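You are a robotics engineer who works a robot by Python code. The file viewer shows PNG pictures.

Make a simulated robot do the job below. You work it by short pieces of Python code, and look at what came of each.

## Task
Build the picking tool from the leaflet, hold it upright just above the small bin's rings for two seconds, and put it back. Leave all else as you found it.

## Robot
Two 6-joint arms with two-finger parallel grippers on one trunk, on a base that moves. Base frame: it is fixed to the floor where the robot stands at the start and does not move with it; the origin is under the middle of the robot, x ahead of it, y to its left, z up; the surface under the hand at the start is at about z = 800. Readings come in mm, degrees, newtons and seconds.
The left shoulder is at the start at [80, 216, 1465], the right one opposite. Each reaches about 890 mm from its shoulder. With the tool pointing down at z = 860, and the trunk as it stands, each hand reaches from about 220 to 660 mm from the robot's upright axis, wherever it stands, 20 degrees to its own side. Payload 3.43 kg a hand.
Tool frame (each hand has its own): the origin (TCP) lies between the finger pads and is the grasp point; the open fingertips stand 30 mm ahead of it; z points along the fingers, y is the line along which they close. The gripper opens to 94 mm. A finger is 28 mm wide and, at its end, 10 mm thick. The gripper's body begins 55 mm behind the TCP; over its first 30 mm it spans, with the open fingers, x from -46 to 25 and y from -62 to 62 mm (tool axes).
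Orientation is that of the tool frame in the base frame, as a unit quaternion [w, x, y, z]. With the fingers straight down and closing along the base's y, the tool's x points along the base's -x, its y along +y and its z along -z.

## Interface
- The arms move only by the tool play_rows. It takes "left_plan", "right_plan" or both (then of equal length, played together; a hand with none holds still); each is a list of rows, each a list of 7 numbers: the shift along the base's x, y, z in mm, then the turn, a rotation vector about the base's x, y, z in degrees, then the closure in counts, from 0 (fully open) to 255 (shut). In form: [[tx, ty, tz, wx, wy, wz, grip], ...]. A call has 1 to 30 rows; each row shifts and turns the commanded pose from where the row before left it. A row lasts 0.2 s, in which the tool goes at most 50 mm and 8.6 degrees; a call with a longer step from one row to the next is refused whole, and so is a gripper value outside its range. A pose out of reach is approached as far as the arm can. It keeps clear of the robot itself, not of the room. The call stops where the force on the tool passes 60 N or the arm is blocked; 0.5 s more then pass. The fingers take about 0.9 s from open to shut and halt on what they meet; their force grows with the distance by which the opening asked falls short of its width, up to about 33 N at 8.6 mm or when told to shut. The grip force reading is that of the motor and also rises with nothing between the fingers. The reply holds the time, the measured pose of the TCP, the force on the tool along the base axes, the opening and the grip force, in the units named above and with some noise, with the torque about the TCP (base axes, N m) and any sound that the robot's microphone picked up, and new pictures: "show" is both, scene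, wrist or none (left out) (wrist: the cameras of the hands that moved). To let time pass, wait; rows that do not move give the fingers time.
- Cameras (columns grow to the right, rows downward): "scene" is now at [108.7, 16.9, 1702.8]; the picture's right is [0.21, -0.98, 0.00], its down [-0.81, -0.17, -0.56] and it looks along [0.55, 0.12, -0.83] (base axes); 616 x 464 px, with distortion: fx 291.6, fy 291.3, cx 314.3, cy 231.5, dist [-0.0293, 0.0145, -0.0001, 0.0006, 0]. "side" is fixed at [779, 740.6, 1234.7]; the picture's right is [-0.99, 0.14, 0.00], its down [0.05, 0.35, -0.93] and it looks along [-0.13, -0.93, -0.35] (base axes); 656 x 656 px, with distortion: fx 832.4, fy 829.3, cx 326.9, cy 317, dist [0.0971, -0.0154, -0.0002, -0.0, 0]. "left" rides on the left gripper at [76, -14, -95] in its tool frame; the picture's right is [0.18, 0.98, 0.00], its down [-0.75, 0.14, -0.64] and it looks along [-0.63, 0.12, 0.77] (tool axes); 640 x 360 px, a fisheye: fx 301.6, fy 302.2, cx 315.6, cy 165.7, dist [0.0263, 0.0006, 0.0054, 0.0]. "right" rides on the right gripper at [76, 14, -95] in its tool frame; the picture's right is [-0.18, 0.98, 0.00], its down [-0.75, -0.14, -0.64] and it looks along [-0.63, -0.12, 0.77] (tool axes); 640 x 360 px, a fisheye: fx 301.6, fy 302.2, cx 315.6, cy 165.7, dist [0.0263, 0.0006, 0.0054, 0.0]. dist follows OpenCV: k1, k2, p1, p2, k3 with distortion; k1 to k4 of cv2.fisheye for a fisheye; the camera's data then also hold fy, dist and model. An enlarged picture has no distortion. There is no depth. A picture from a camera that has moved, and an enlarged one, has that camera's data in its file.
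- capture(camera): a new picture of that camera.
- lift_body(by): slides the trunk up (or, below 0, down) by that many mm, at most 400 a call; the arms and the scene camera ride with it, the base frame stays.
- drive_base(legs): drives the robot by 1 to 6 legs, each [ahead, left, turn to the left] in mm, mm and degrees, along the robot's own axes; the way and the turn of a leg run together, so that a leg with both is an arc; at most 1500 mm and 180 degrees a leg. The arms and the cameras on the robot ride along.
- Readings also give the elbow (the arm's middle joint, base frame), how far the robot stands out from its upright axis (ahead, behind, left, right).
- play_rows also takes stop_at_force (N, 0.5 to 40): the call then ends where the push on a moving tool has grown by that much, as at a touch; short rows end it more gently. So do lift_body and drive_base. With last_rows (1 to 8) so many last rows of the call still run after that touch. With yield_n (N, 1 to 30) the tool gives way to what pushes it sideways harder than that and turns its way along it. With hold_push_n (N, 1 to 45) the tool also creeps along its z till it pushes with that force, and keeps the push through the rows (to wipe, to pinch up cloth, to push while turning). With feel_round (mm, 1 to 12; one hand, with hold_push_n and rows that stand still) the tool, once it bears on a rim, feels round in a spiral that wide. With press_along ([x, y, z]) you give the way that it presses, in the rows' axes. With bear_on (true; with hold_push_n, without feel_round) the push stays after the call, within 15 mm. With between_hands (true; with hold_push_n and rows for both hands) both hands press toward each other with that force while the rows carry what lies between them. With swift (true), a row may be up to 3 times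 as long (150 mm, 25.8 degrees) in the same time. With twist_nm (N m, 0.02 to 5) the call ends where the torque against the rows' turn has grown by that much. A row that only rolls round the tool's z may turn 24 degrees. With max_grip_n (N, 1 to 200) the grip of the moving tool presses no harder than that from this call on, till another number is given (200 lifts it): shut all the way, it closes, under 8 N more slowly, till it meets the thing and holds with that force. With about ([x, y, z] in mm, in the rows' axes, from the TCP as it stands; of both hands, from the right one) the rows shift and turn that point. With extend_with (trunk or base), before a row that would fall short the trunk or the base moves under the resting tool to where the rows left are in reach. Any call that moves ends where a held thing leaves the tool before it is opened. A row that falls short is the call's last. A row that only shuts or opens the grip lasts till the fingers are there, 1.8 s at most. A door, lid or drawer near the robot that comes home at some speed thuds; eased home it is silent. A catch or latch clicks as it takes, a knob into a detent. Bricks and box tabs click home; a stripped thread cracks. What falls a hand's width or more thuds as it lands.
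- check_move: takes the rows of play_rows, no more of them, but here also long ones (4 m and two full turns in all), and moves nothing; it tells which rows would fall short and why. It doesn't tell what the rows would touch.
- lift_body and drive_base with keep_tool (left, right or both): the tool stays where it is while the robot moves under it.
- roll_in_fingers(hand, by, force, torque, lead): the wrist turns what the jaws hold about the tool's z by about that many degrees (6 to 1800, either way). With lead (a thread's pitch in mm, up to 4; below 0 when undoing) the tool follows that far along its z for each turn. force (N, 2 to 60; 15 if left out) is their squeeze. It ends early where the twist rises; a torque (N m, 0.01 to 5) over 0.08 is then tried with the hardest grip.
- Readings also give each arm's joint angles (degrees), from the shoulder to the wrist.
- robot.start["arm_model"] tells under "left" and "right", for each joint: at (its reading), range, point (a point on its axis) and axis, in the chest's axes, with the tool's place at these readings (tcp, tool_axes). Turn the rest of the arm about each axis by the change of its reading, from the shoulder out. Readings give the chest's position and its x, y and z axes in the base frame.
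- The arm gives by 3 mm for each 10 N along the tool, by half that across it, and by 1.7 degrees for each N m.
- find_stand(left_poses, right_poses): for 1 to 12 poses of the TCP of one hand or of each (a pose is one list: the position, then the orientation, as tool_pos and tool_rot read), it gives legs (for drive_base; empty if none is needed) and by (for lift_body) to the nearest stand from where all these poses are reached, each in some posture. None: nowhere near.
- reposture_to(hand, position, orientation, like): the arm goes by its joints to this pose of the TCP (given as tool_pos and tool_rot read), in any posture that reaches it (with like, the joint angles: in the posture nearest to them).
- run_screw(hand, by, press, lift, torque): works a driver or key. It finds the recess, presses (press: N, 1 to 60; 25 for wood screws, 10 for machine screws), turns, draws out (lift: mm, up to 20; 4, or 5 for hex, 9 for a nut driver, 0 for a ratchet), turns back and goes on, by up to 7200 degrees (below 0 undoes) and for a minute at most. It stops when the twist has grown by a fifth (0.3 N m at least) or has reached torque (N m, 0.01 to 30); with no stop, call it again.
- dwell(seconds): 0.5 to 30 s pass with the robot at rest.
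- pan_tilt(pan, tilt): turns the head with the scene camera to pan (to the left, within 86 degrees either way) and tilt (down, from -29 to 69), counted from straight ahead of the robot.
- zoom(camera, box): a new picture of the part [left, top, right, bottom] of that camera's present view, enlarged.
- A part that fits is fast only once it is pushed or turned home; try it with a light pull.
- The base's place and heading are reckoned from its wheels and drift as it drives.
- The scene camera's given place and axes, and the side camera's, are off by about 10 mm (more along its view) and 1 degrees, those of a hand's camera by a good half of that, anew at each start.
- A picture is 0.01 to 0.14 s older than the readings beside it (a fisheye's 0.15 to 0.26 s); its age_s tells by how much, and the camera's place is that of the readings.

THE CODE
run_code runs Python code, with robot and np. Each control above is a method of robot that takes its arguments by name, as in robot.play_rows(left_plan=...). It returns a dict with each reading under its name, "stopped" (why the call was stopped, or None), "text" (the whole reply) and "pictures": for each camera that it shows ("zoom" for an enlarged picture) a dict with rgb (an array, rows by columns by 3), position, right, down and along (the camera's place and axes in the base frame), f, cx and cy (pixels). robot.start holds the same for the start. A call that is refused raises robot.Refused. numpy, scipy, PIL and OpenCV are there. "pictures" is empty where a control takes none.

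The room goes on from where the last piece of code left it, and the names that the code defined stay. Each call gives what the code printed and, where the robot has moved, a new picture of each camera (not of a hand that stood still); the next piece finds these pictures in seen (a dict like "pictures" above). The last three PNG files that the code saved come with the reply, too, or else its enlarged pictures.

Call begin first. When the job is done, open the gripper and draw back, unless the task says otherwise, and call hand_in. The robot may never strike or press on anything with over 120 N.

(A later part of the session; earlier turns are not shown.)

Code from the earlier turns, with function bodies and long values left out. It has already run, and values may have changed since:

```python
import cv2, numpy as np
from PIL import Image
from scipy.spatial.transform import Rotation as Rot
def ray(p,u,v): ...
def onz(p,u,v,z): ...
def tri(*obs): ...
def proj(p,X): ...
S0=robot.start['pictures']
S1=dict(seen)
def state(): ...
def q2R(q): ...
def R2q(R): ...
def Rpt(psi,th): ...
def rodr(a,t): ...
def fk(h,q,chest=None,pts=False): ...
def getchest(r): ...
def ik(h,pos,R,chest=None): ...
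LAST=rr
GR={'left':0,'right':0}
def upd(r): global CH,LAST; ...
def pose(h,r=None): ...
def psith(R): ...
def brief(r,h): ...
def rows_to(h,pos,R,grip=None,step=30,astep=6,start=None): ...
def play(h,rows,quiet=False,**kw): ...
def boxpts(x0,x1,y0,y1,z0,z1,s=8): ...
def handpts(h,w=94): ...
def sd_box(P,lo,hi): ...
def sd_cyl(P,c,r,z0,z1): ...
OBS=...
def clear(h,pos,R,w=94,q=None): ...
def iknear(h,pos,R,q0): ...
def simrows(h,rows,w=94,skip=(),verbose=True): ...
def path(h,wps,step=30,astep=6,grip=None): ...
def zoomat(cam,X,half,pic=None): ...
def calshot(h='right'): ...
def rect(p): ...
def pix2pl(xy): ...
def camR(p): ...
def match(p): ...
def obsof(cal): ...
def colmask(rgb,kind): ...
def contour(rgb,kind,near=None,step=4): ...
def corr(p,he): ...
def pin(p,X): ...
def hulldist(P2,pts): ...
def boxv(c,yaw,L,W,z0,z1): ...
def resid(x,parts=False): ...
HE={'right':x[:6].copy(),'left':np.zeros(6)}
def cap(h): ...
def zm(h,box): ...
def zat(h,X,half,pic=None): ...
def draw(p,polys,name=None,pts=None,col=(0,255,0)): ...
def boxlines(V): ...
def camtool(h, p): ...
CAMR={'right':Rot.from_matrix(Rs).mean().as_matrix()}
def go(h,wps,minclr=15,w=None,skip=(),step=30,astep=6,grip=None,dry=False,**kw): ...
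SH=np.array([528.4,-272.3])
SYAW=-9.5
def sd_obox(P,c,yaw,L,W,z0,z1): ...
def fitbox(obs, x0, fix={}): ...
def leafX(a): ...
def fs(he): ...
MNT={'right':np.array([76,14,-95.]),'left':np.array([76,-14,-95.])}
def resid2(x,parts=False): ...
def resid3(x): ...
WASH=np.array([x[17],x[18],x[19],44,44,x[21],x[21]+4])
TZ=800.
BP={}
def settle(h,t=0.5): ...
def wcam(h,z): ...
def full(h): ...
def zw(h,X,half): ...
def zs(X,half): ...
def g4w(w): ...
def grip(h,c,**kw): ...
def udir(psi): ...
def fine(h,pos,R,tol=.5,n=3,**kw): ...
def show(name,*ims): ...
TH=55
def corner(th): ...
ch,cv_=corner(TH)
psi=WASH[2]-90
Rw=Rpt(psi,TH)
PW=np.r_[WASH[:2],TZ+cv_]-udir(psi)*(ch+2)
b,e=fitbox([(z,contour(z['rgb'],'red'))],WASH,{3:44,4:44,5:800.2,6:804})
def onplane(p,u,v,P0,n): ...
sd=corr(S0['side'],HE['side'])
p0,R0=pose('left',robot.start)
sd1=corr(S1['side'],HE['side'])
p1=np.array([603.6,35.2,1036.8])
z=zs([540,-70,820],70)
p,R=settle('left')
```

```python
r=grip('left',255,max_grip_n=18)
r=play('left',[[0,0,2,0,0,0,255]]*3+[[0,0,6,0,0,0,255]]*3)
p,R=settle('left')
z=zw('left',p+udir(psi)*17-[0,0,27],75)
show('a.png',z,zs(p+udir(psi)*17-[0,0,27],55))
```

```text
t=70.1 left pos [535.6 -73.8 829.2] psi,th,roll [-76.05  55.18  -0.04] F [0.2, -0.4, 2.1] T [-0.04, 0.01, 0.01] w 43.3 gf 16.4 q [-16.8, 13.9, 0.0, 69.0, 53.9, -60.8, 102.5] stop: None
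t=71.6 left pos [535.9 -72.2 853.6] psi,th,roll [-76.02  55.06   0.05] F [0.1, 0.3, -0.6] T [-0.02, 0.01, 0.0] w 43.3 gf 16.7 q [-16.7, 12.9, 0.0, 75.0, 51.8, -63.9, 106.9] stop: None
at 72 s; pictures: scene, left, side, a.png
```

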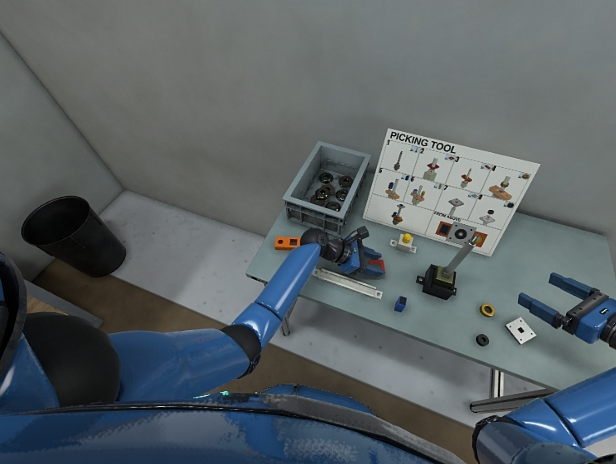

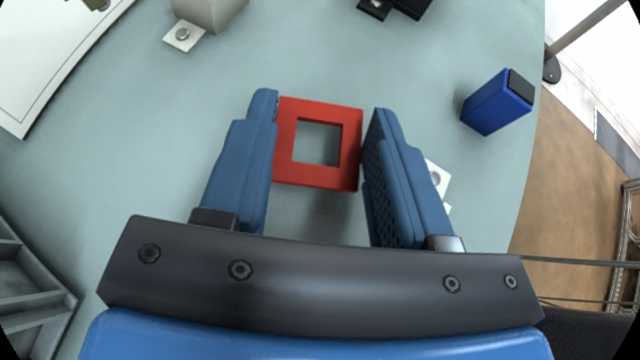

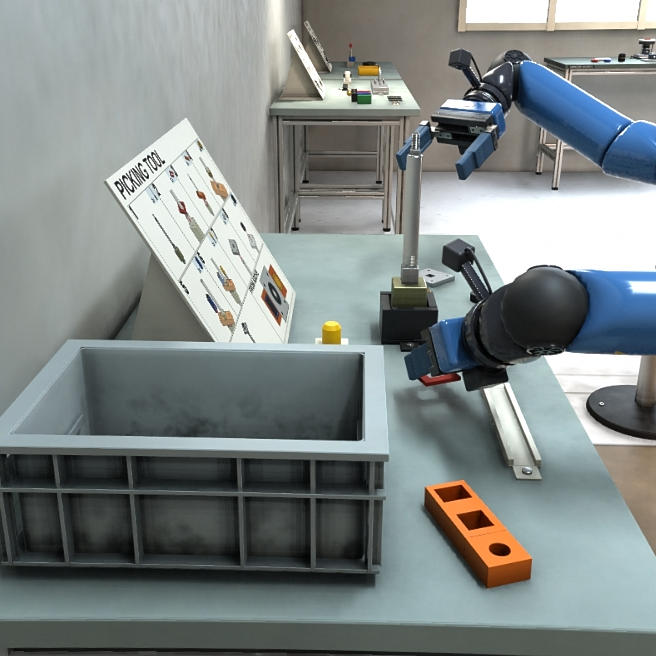

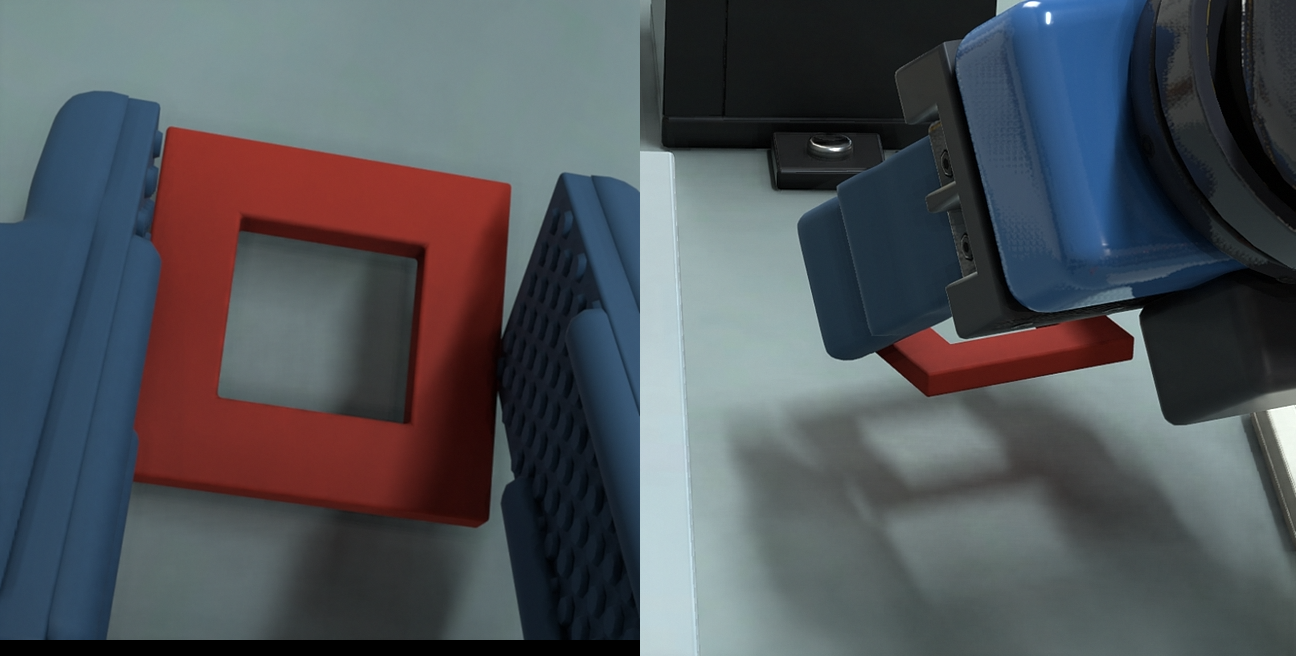

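```python
p,R=BP['left'][:2];zb=p[2]-cv_
I=np.array([onz(z,u,v,zb+4) for u,v in[(241,212),(427,246),(410,424),(218,397)]]);O=np.array([onz(z,u,v,zb+4) for u,v in[(167,127),(511,183),(489,518)]])
print(I,np.linalg.norm(I-np.roll(I,1,0),axis=1),np.linalg.norm(O[0]-O[1]),np.linalg.norm(O[1]-O[2]))
print('yaw',np.degrees(np.arctan2(*(O[0]-O[1])[1::-1])),np.degrees(np.arctan2(*(O[2]-O[1])[1::-1]))-90,psith(R)[0]+90)
c=I.mean(0);print(c,(O[0]+O[2])/2)
WT=R.T@(c-[0,0,4]-p);print('washer bottom centre in tool',WT)
zt=zs([*SH,1050],45)
show('a.png',zt)
for u,v in[(416,135),(416,149),(416,155)]: print(onplane(corr(S0['side'],HE['side']),u,v,[*SH,0],np.array([0,1.,0])))
```

```text
[[ 554.32  -99.02  828.34]
 [ 531.5  -104.14  828.34]
 [ 526.15  -81.69  828.34]
 [ 548.47  -76.1   828.34]] [23.66 23.38 23.07 23.  ] 43.91185973936401 43.56308263639328
yaw 14.280822012802336 13.96755678149239 14.046876823848606
[540.11 -90.24 828.34] [540.18 -90.18 828.34]
washer bottom centre in tool [-13.35   0.22  31.02]
[ 527.13 -272.3  1064.39]
[ 526.35 -272.3  1047.45]
[ 526.01 -272.3  1040.12]
at 72 s; pictures: a.png
```

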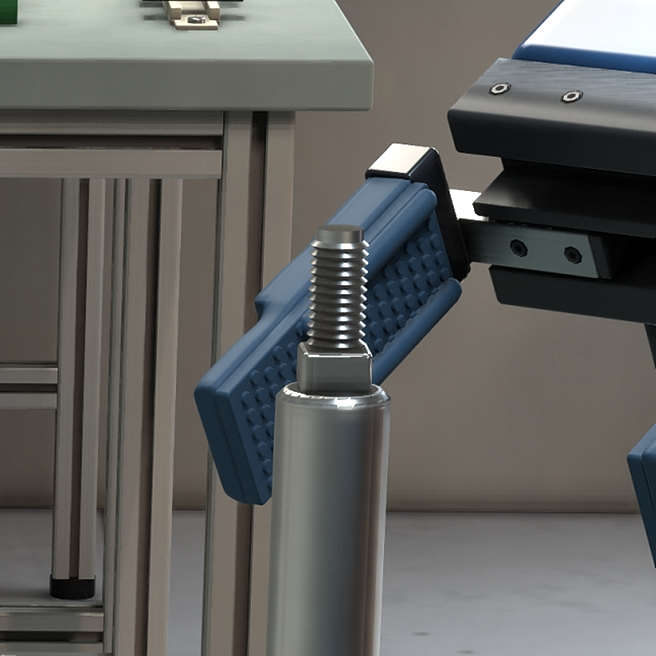

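```python
ny=np.array([0.14,0.99,0])
for u,v in[(340,228),(336,348),(333,391),(324,650)]: print(onplane(zt,u,v,[*SH,0],ny))
OBS['shaft']=lambda P:np.minimum(sd_cyl(P,SH,10,TZ,1042),sd_cyl(P,SH,8,TZ,1066))
Rs_=Rpt(SYAW-90,TH)
def tcp_for(X,R,off): return np.array(X,float)-R@off
Pt=tcp_for([*SH,1088],Rs_,WT);print(Pt)
r=go('left',[([535,-72,980],Rw),([533,-150,Pt[2]+5],Rs_),(Pt,Rs_)],minclr=15,step=20,astep=4)
if r:
    fine('left',Pt,Rs_)
    z=zw('left',[*SH,1075],75);zt=zs([*SH,1075],50)
    show('a.png',draw(z,[np.array([[*SH,1088],[*SH,874]])],pts=[[*SH,1065],[*SH,1040],[*SH,896]]),zt)
```

```text
[ 527.66 -272.2  1067.61]
[ 527.52 -272.18 1047.61]
[ 527.73 -272.21 1040.37]
[ 527.5  -272.17  995.98]
[ 531.54 -254.83 1116.72]
  sim: margin 15 err 0.0 maxdq 4 endq [-32  42   0  76  49 -89 125] [(('fing', 'shaft'), 26), (('fing', 'table'), 43), (('body', 'bin'), 45), (('back', 'bin'), 62)]
t=77.1 left pos [ 532.2 -256.6 1117.6] psi,th,roll [-99.83  55.21   0.08] F [0.1, -1.1, 0.7] T [0.0, 0.03, -0.02] w 43.3 gf 16.7 q [-32.5, 42.4, 0.0, 75.2, 49.1, -89.1, 125.1] stop: None
fine left [ 531.49 -254.47 1115.86] [-99.35  54.93   0.04] err [ 0.06 -0.36  0.86]
at 81 s; pictures: scene, left, side, a.png
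```

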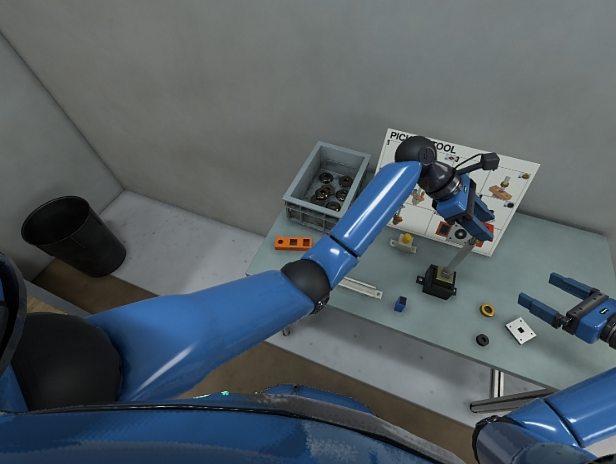

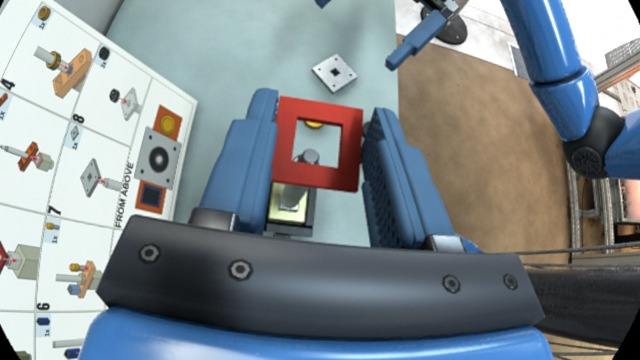

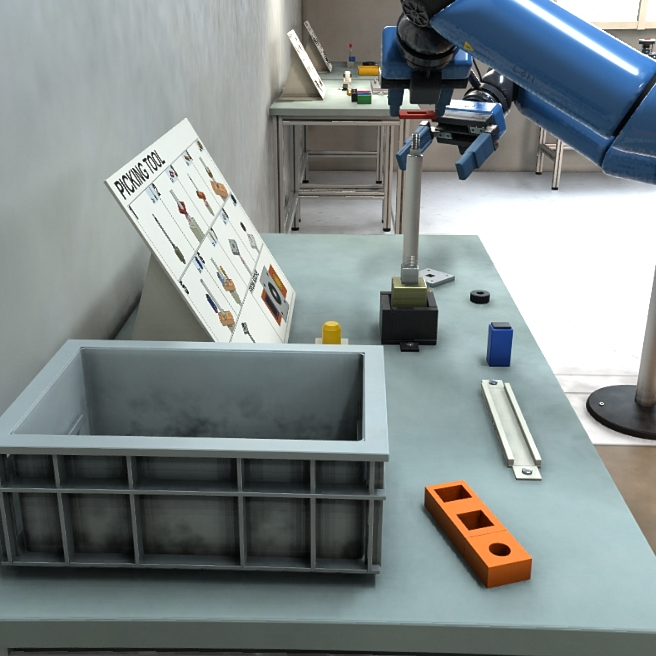

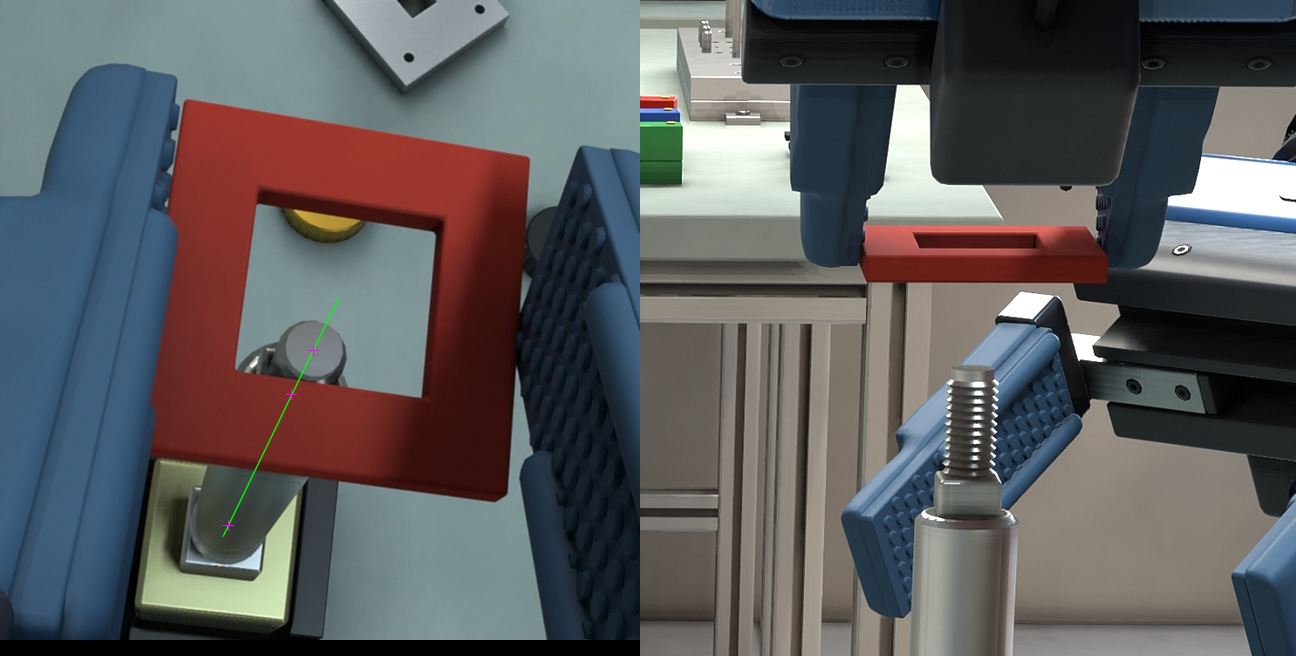

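```python
print(onz(z,315,348,1067.5))
def down(h,X,R,off,force=3,step=5):
    p,Rm=settle(h)
    r=play(h,rows_to(h,tcp_for(X,R,off),R,start=(p,Rm),step=step,astep=2),stop_at_force=force)
    p,Rm=settle(h);print('  part at',p+Rm@off,psith(Rm),'F',LAST[h+'_wrist_force'],'T',LAST[h+'_ft_torque'])
    return r
r=down('left',[*SH,1044],Rs_,WT)
z=zw('left',[*SH,1044],60);zt=zs([*SH,1045],45)
show('a.png',draw(z,[],pts=[[*SH,1067.5],[*SH,1040]]),zt)
```

```text
[ 528.46 -271.86 1067.5 ]
t=83.2 left pos [ 529.8 -253.6 1075.4] psi,th,roll [-99.29  55.14   0.09] F [-0.3, -0.2, -0.6] T [0.02, -0.02, 0.0] w 43.3 gf 16.3 q [-32.5, 39.2, 0.0, 72.8, 49.2, -85.2, 121.2] stop: None
  part at [ 526.7  -271.41 1045.7 ] [-99.36  54.99   0.  ] F [0.4, -0.1, -0.8] T [0.01, 0.01, 0.02]
at 84 s; pictures: scene, left, side, a.png
```

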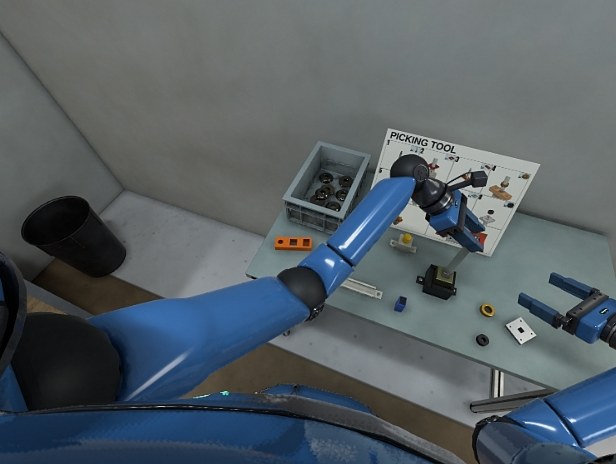

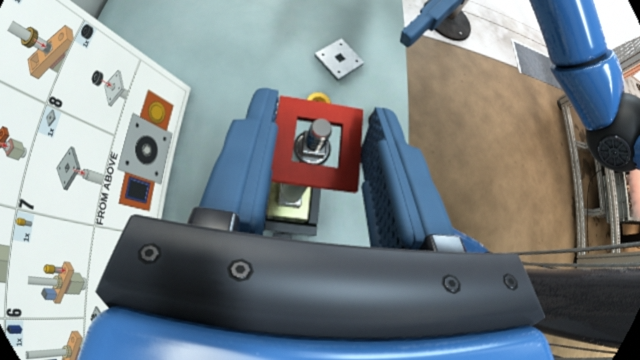

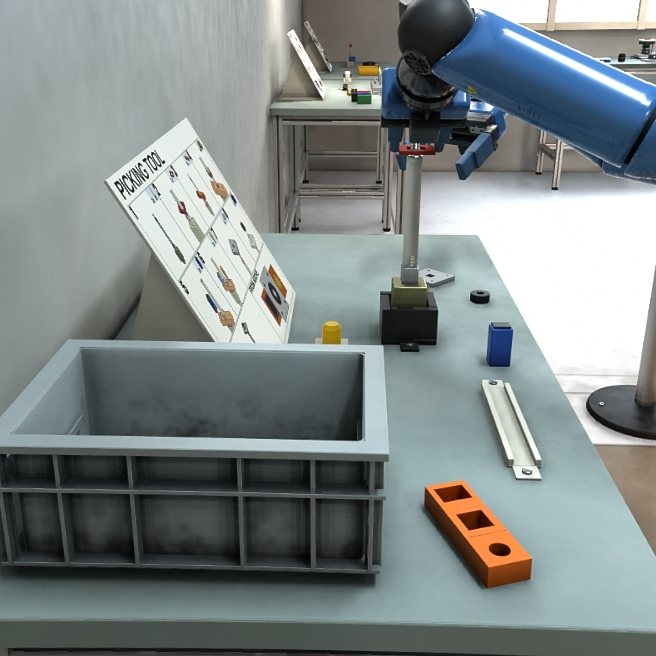

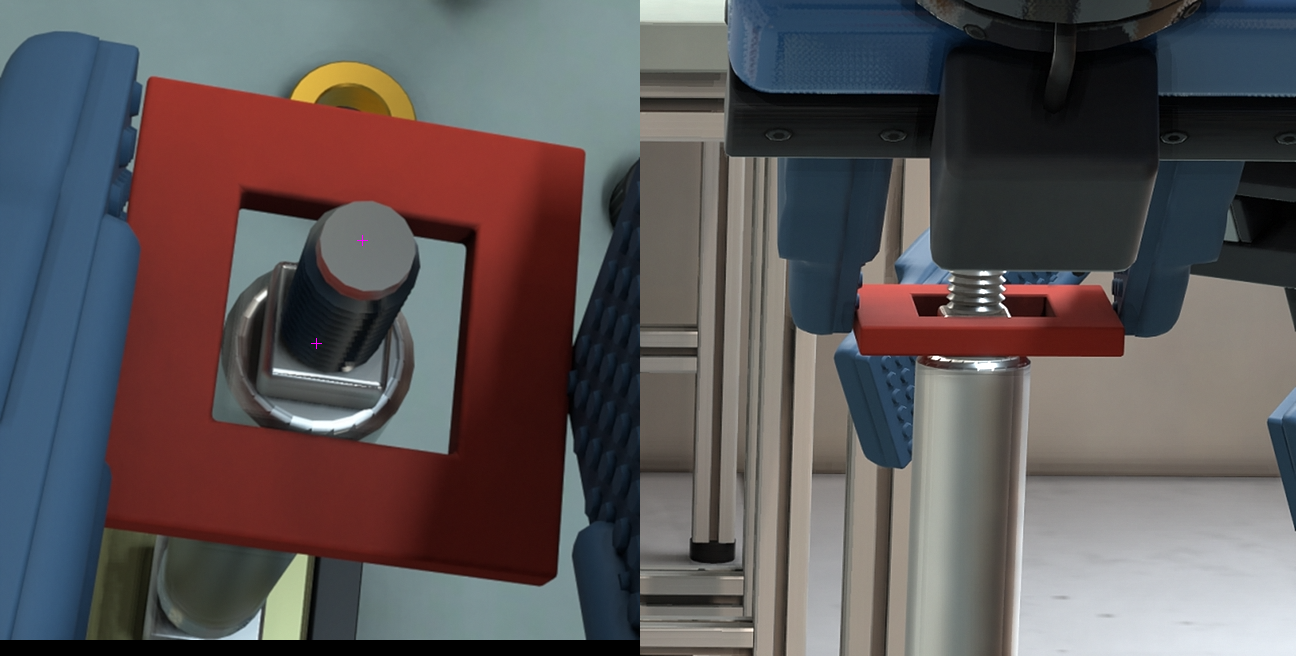

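```python
SH=np.array([528.3,-272.1])
fine('left',tcp_for([*SH,1043],Rs_,WT),Rs_)
for zz in (1030,990,950,918):
    r=down('left',[*SH,zz],Rs_,WT)
    if r['stopped']: break
p,R=BP['left'][:2];X=p+R@WT
settle('right')
show('a.png',zw('left',X,70),zw('right',X-[0,0,10],45))
```

```text
fine left [ 530.52 -255.23 1071.34] [-99.22  55.06  -0.04] err [0.92 0.61 0.38]
t=88.9 left pos [ 531.9 -254.2 1058.8] psi,th,roll [-99.8   55.13   0.01] F [-0.4, 0.5, 0.1] T [-0.03, 0.02, -0.01] w 43.3 gf 16.3 q [-32.4, 39.0, 0.0, 70.4, 49.6, -83.9, 118.8] stop: None
  part at [ 528.34 -272.23 1029.86] [-99.83  55.08   0.05] F [0.2, 0.5, 0.0] T [0.0, 0.0, -0.03]
t=92.0 left pos [ 532.9 -254.1 1019.1] psi,th,roll [-99.54  55.    -0.3 ] F [-0.5, 0.1, 0.5] T [0.01, -0.03, 0.02] w 43.3 gf 16.1 q [-32.3, 37.3, 0.0, 66.1, 50.0, -79.8, 114.2] stop: None
  part at [ 529.52 -271.41  989.93] [-99.45  54.93  -0.26] F [-0.8, 0.7, -0.3] T [0.01, 0.02, 0.0]
t=95.0 left pos [ 529.3 -255.4  978.9] psi,th,roll [-99.54  54.83  -0.11] F [0.6, 0.3, -0.2] T [0.0, -0.02, -0.01] w 43.3 gf 16.5 q [-32.6, 37.0, 0.0, 59.7, 51.1, -75.3, 109.0] stop: None
  part at [ 527.02 -273.24  949.96] [-99.44  54.98  -0.24] F [-0.5, -0.3, -0.6] T [-0.01, -0.04, -0.02]
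t=97.8 left pos [ 532.8 -253.5  945.8] psi,th,roll [-99.55  54.86   0.26] F [0.1, 0.0, 0.5] T [-0.03, -0.01, -0.02] w 43.3 gf 16.1 q [-32.4, 37.8, 0.0, 52.4, 52.6, -71.7, 103.9] stop: None
  part at [ 528.92 -271.85  916.78] [-99.56  54.82   0.28] F [-0.1, 0.8, 0.0] T [-0.02, -0.01, 0.02]
at 99 s; pictures: scene, left, side, a.png
```

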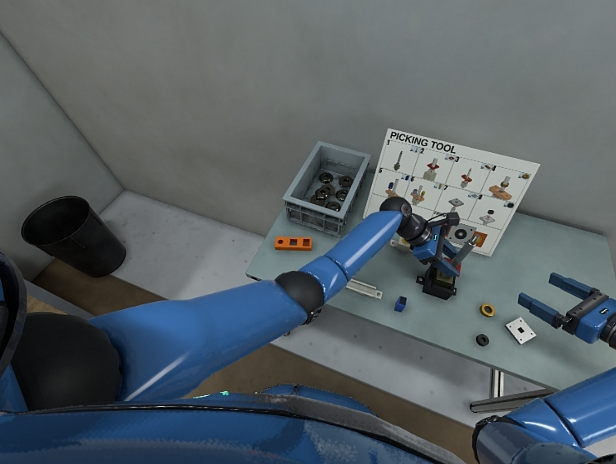

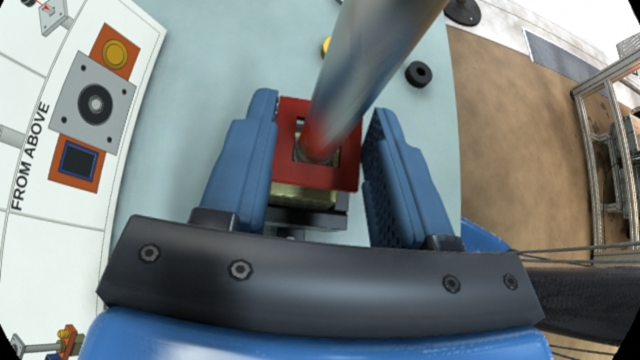

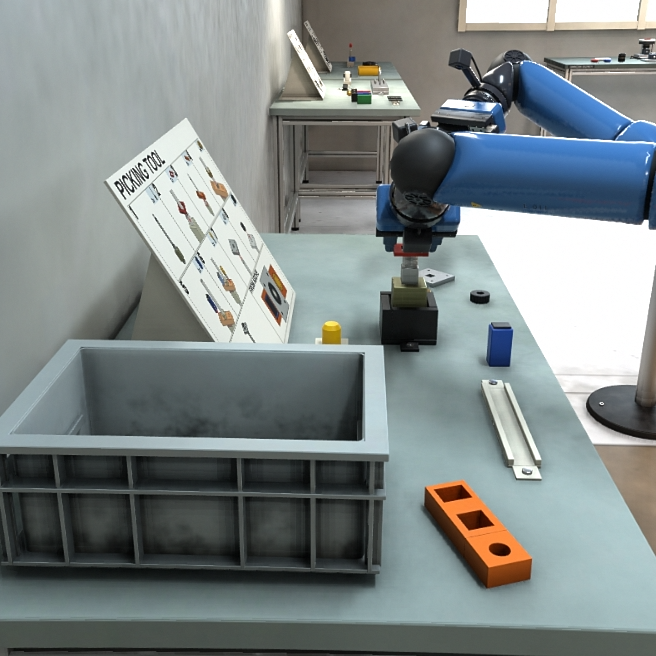

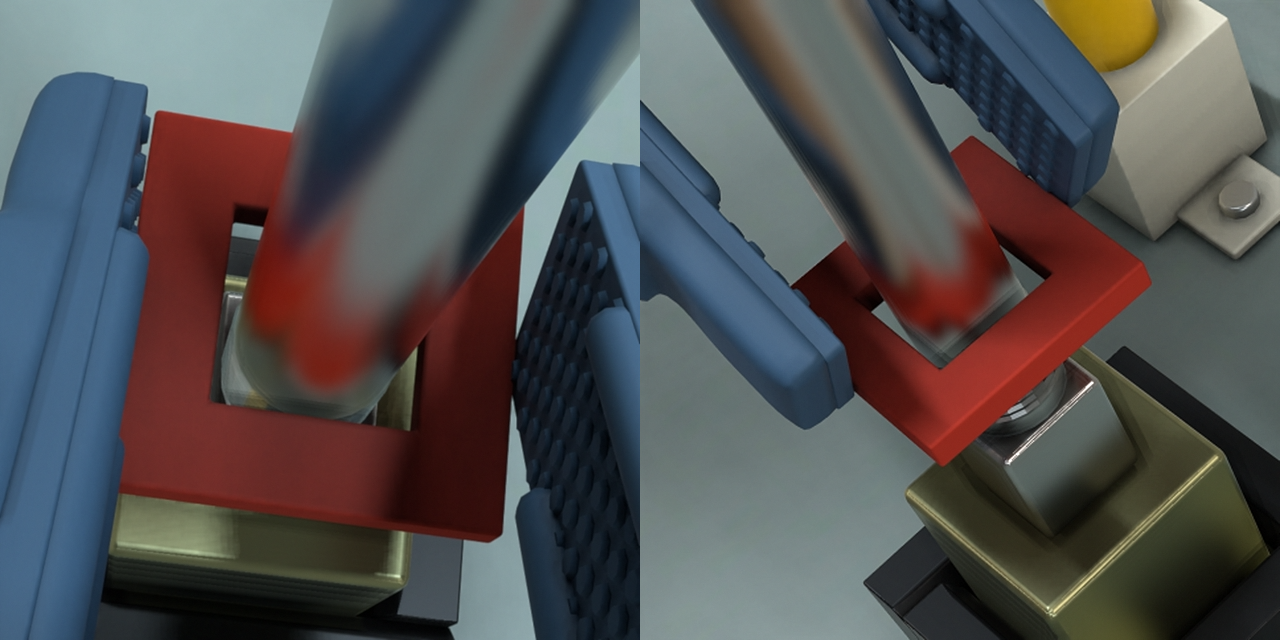

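```python
r=play('left',[[-0.05,0,-3,0,0,0,255]]*6,stop_at_force=3)
p,R=settle('left');X=p+R@WT;print(X,psith(R))
settle('right');zl=zw('left',X,60);zr=zw('right',X,30)
show('a.png',zl,zr)
```

```text
t=100.5 left pos [ 533.  -253.7  928.6] psi,th,roll [-99.55  54.86   0.26] F [0.6, 0.6, 0.8] T [0.01, 0.03, 0.03] w 43.3 gf 16.6 q [-32.3, 38.5, 0.0, 47.9, 53.7, -69.5, 100.6] stop: None
[ 529.37 -271.49  899.53] [-99.56  54.84   0.21]
at 102 s; pictures: scene, left, side, a.png
```

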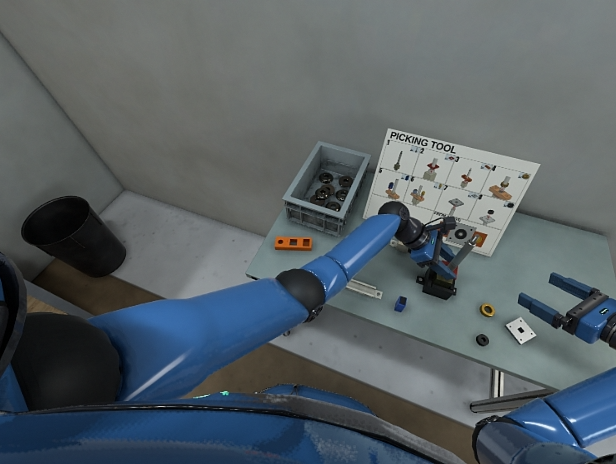

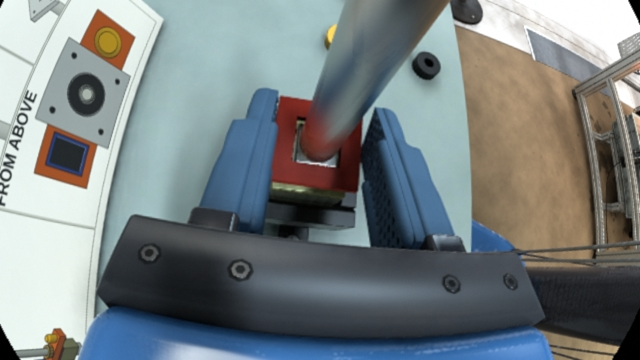

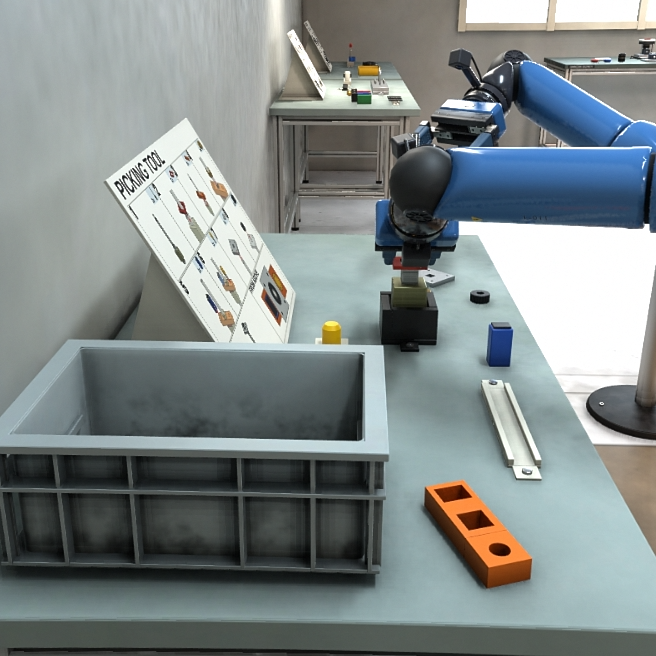

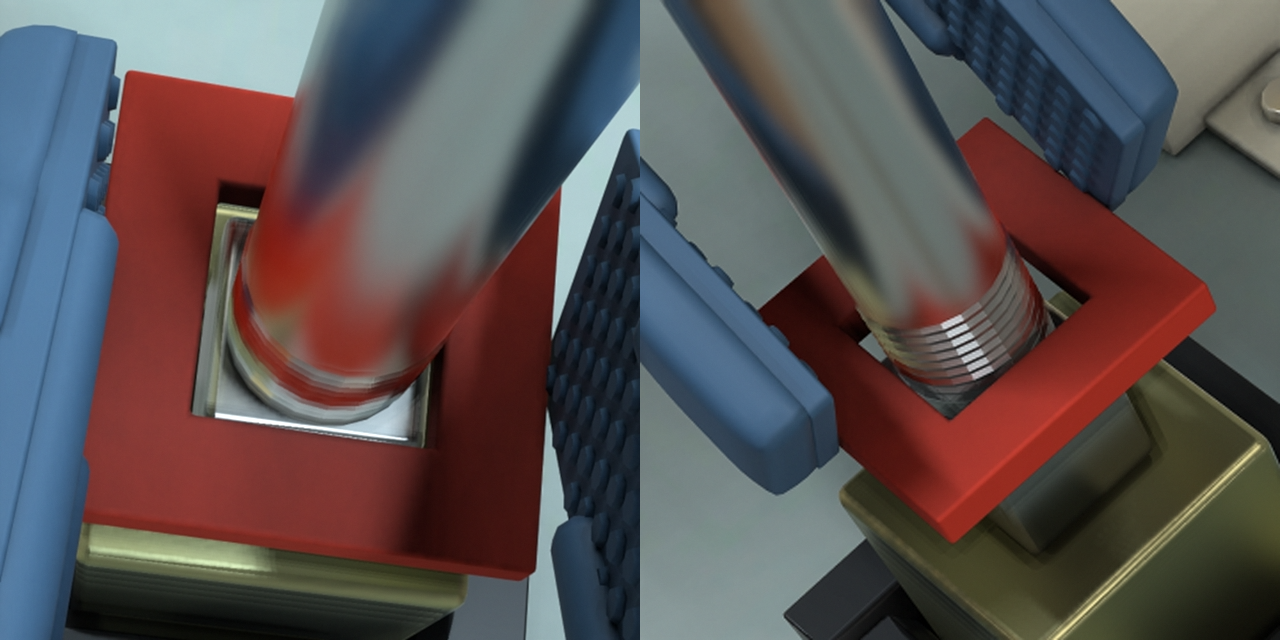

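```python
a=onz(zl,206,419,895.8);b=onz(zl,420,446,895.8);print(a,b,np.linalg.norm(a-b),np.degrees(np.arctan2(*(a-b)[1::-1])))
c=(a+b)/2+udir(-99.5)*np.linalg.norm(a-b)/2;print('square centre',c,'washer',X,'diff',c-X)
hl=onz(zl,192,414,X[2]+4);hr=onz(zl,435,448,X[2]+4);print((hl+hr)/2+udir(-99.5)*11.6,np.linalg.norm(hl-hr),np.degrees(np.arctan2(*(hl-hr)[1::-1])))
```

```text
[ 540.52 -263.53  895.8 ] [ 519.48 -260.33  895.8 ] 21.276398882935073 -8.63319327013301
square centre [ 528.24 -272.42  895.8 ] washer [ 529.37 -271.49  899.53] diff [-1.12 -0.94 -3.73]
[ 529.35 -271.52  903.53] 22.911155137535378 -9.423704944325259
at 102 s; pictures: none, as the robot has not moved
```

```python
r=play('left',[[-1.1,-0.8,0,0,0,0.4,255],[0,0,-1,0,0,0,255]])
r=play('left',[[0,0,-1,0,0,0,255]]*8,stop_at_force=3)
p,R=settle('left');X=p+R@WT;print(X,psith(R))
settle('right');zl=zw('left',X,60);zr=zw('right',X,30)
show('a.png',zl,zr)
```

```text
t=102.2 left pos [ 530.6 -255.2  927.1] psi,th,roll [-99.07  54.75   0.24] F [0.4, -0.2, 0.2] T [-0.02, -0.01, -0.02] w 43.3 gf 17.0 q [-32.6, 37.9, 0.0, 48.7, 53.4, -69.1, 101.5] stop: None
t=104.2 left pos [ 531.9 -253.7  918.5] psi,th,roll [-99.03  54.81   0.16] F [1.4, 1.0, 1.8] T [-0.01, -0.06, 0.06] w 43.3 gf 16.5 q [-32.5, 38.1, 0.0, 47.0, 53.9, -68.1, 100.0] stop: None
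[ 527.51 -272.09  889.8 ] [-99.04  54.79   0.19]
at 105 s; pictures: scene, left, side, a.png
```

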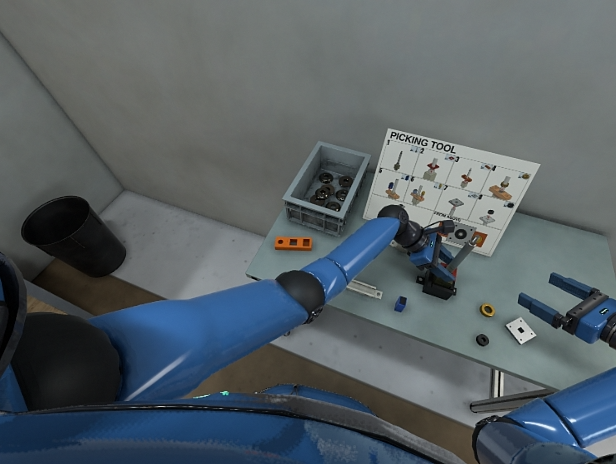

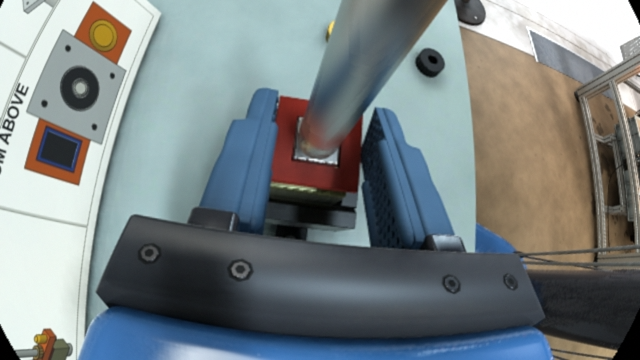

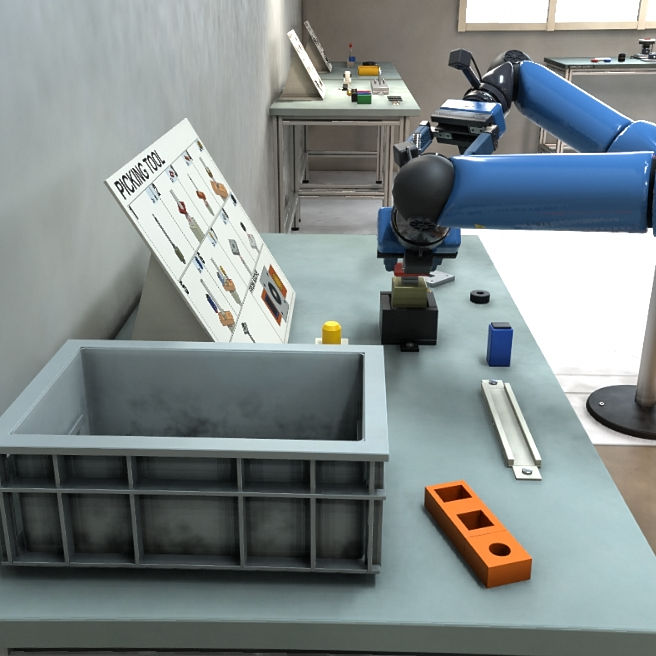

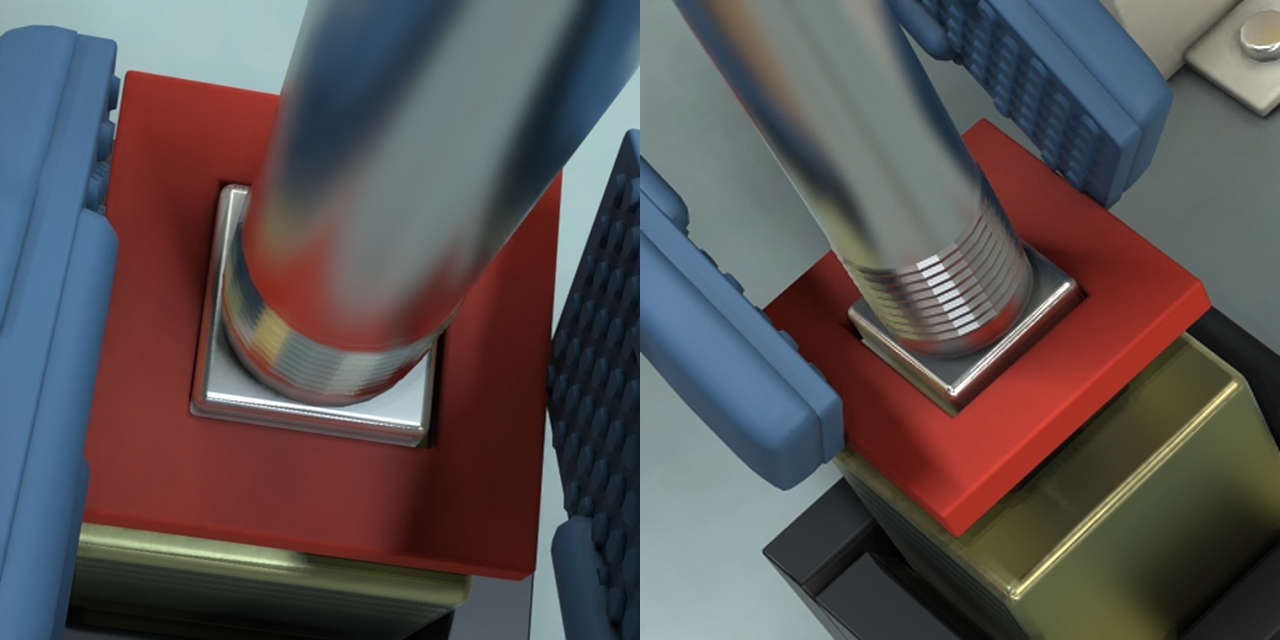

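```python
r=play('left',[[0.3,0.1,-1,0,0,0,255]]+[[0,0,-1.5,0,0,0,255]]*11,stop_at_force=3.5)
p,R=settle('left');X=p+R@WT;print(X,psith(R),LAST['left_wrist_force'])
settle('right');zl=zw('left',X,60);zr=zw('right',X,30)
show('a.png',zl,zr)
```

```text
t=107.8 left pos [ 530.9 -253.4  904.6] psi,th,roll [-99.04  55.03   0.14] F [0.0, 0.3, 3.0] T [-0.09, -0.01, -0.02] w 43.3 gf 16.5 q [-32.4, 39.4, 0.0, 41.7, 55.5, -66.0, 96.3] stop: None
[ 527.84 -271.16  875.85] [-99.15  54.95   0.17] [-0.9, -0.7, 2.6]
at 109 s; pictures: scene, left, side, a.png
```

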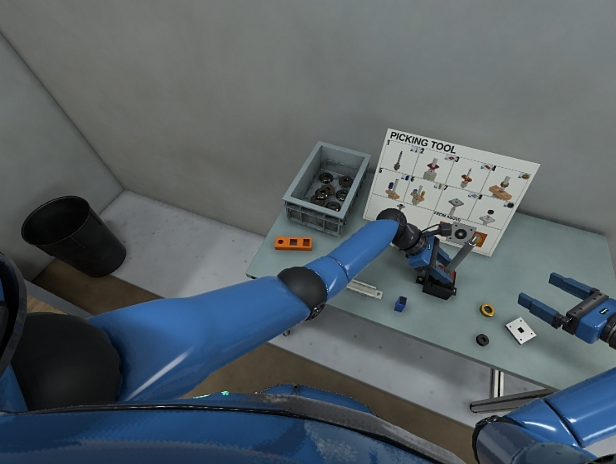

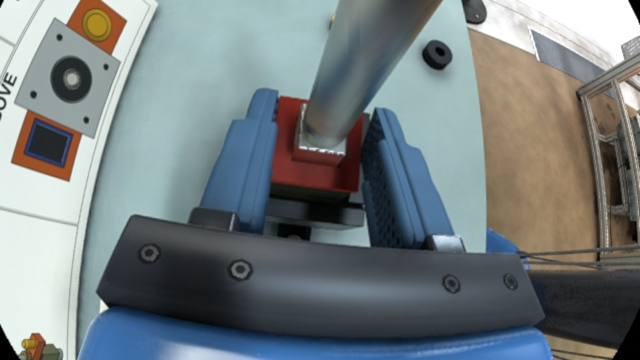

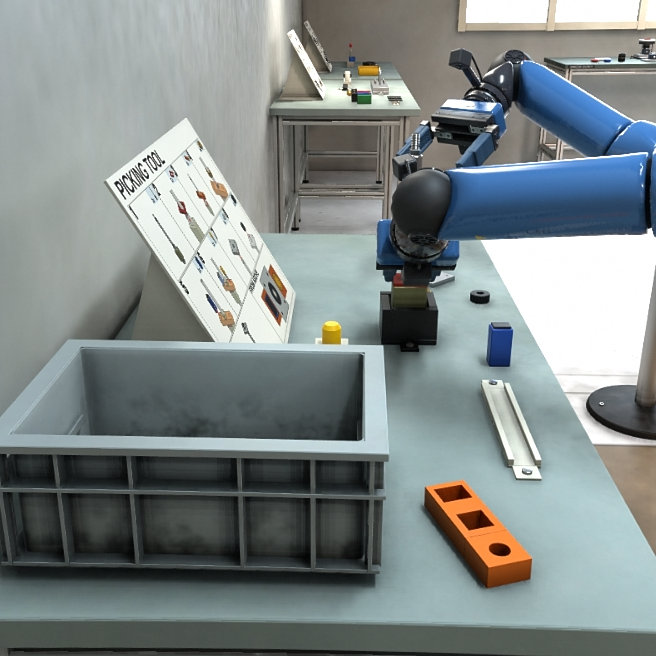

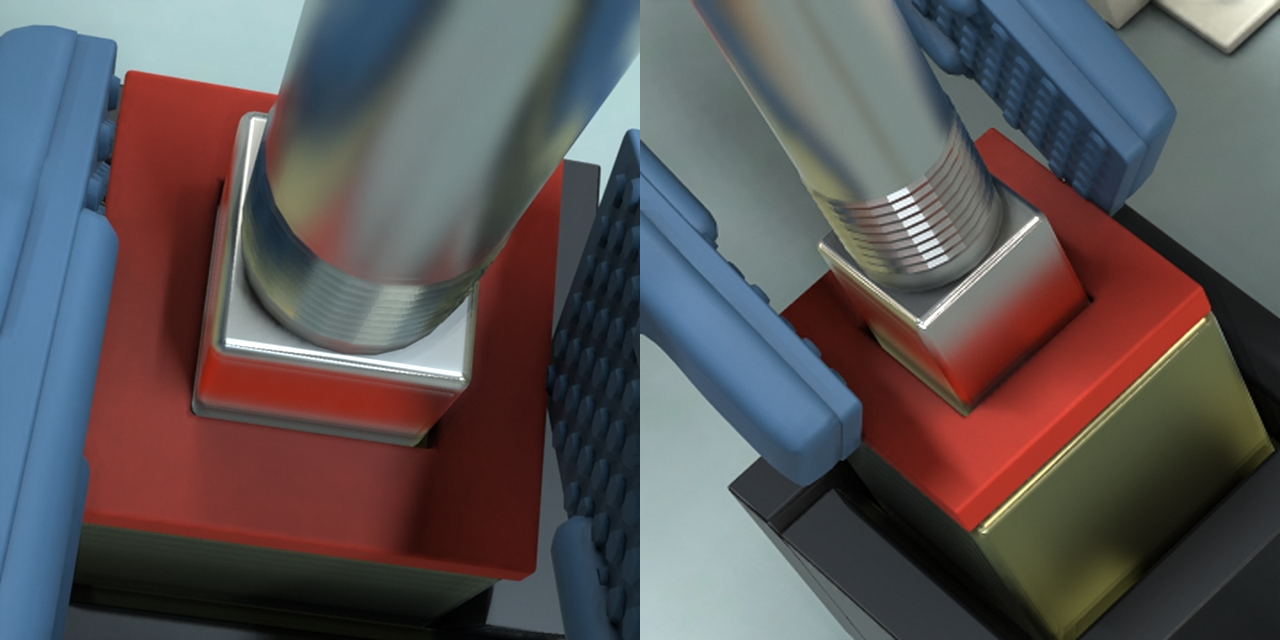

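```python
r=grip('left',g4w(66))
p,R=pose('left')
r=play('left',rows_to('left',p-udir(-99.5)*50+[0,0,25],R,step=12))
settle('right');zr=zw('right',[*SH,885],35)
r=go('left',[([535,-60,960],Rpt(-85,55)),([550,200,900],Rpt(-77,55))],minclr=20)
p,R=settle('left')
z=zw('left',[570,175,815],85)
show('a.png',zr,z)
```

```text
t=110.0 left pos [ 531.9 -253.9  903.3] psi,th,roll [-99.04  55.03   0.14] F [0.0, 0.5, 0.1] T [0.0, 0.0, 0.0] w 66.2 gf 0.0 q [-32.4, 39.4, 0.0, 41.5, 55.6, -65.8, 96.1] stop: None
t=111.4 left pos [ 537.3 -204.4  928.2] psi,th,roll [-99.07  55.11   0.21] F [-0.4, 0.3, -0.3] T [0.02, 0.0, -0.01] w 66.2 gf 0.1 q [-27.7, 33.2, 0.0, 57.0, 53.4, -75.0, 101.3] stop: None
  sim: margin 17 err 0.0 maxdq 9 endq [ 19  16   0  79  55 -98  91] [(('fing', 'bin'), 32), (('body', 'bin'), 44), (('fing', 'pinholder'), 54), (('fing', 'shaft'), 61)]
t=115.4 left pos [550.3 199.7 898. ] psi,th,roll [-77.22  54.89   0.23] F [0.2, -1.0, 0.1] T [-0.03, -0.03, 0.0] w 66.2 gf 0.0 q [18.9, 16.5, 0.0, 78.0, 55.2, -97.6, 90.4] stop: None
at 116 s; pictures: scene, left, side, a.png
```

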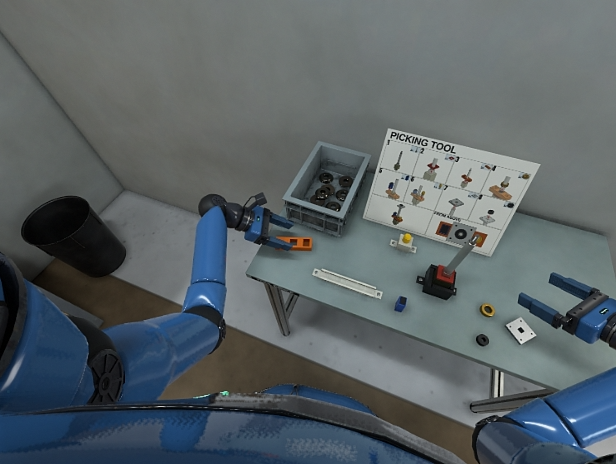

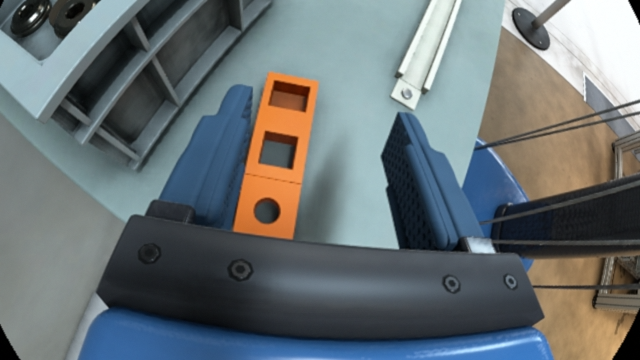

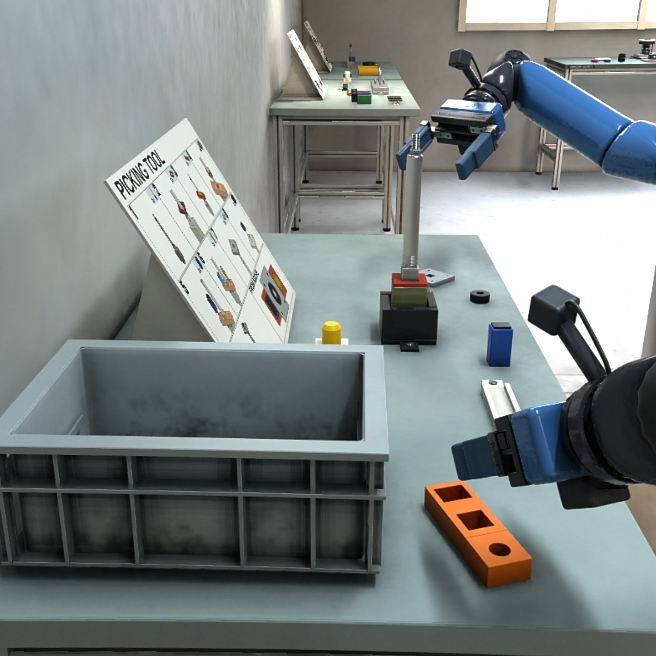

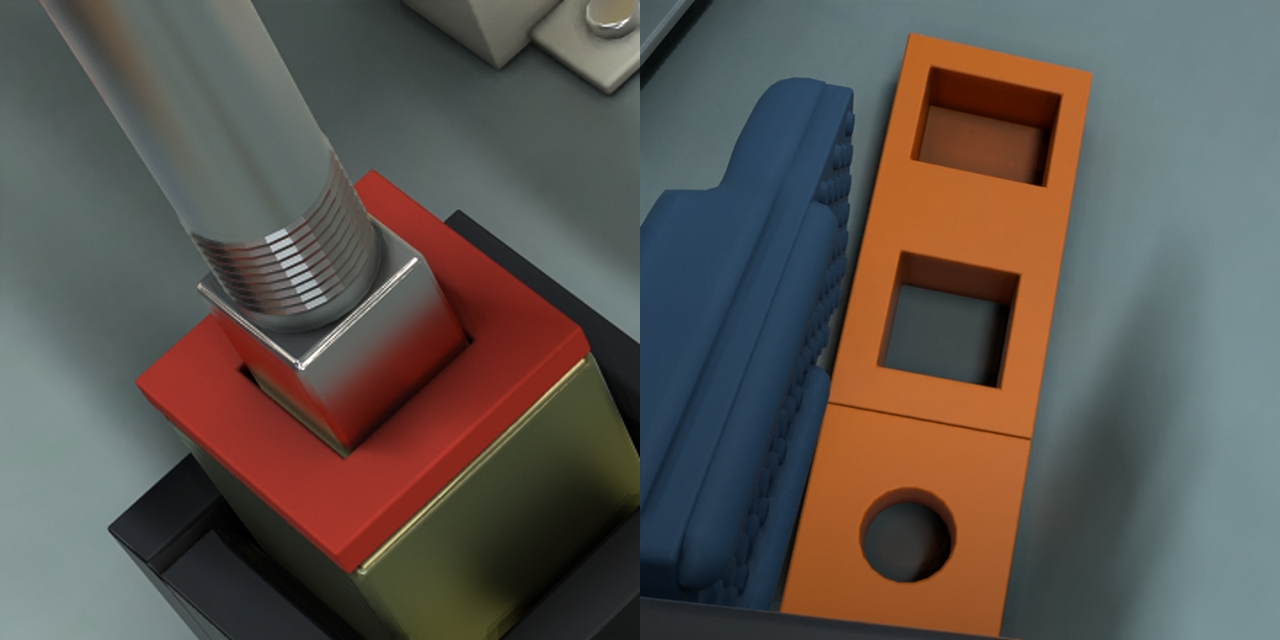

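```python
zb=zs([565,185,810],75)
cl=contour(z['rgb'],'orange');cl=cl[(cl[:,1]<590)&~((cl[:,0]<195)&(cl[:,1]>350))]
cs_=contour(zb['rgb'],'orange')
BAR,e=fitbox([(z,cl),(zb,cs_)],[570,180,-77,120,40,800,818],{5:800});print(BAR,e)
H=BAR[6]
def P3(pts,zz=H,cam=z): return np.array([onz(cam,u-640,v,zz) for u,v in pts])
sq=P3([(901,251),(1021,274),(1001,388),(877,366)]);pk=P3([(931,66),(1062,94),(1046,186),(910,159)]);rd=P3([(860,535),(957,535),(908,487),(908,583)])
for nm,Q in(('sq',sq),('pocket',pk),('round',rd)): print(nm,Q.mean(0),np.linalg.norm(Q-np.roll(Q,1,0),axis=1),(Q.mean(0)-sq.mean(0))@udir(BAR[2]),(Q.mean(0)-sq.mean(0))@udir(BAR[2]+90))
print(np.linalg.norm(rd[0]-rd[1]),np.linalg.norm(rd[2]-rd[3]))
print('floor',[onz(z,929-640,106,zz)-pk[0] for zz in(H-10,H-12,H-14)])
show('a.png',draw(z,boxlines(boxv(BAR[:2],*BAR[2:]))),draw(zb,boxlines(boxv(BAR[:2],*BAR[2:]))))
```

```text
[574.89 175.04 -79.67 112.46  37.98 800.   820.55] 0.11021309829372215
sq [574.36 176.34 820.55] [22.93 23.07 22.89 23.04] 0.0 0.0
pocket [581.7  136.16 820.55] [20.76 26.65 20.61 26.85] 40.84530798346642 0.012617354845258529
round [567.12 216.47 820.55] [11.93 16.94 12.27 16.88] -40.7778775290132 0.07417609748721879
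16.93788230596099 16.880943844823786
floor [array([ -0.99,   3.22, -10.  ]), array([ -0.63,   2.19, -12.  ]), array([ -0.27,   1.16, -14.  ])]
at 116 s; pictures: a.png
```

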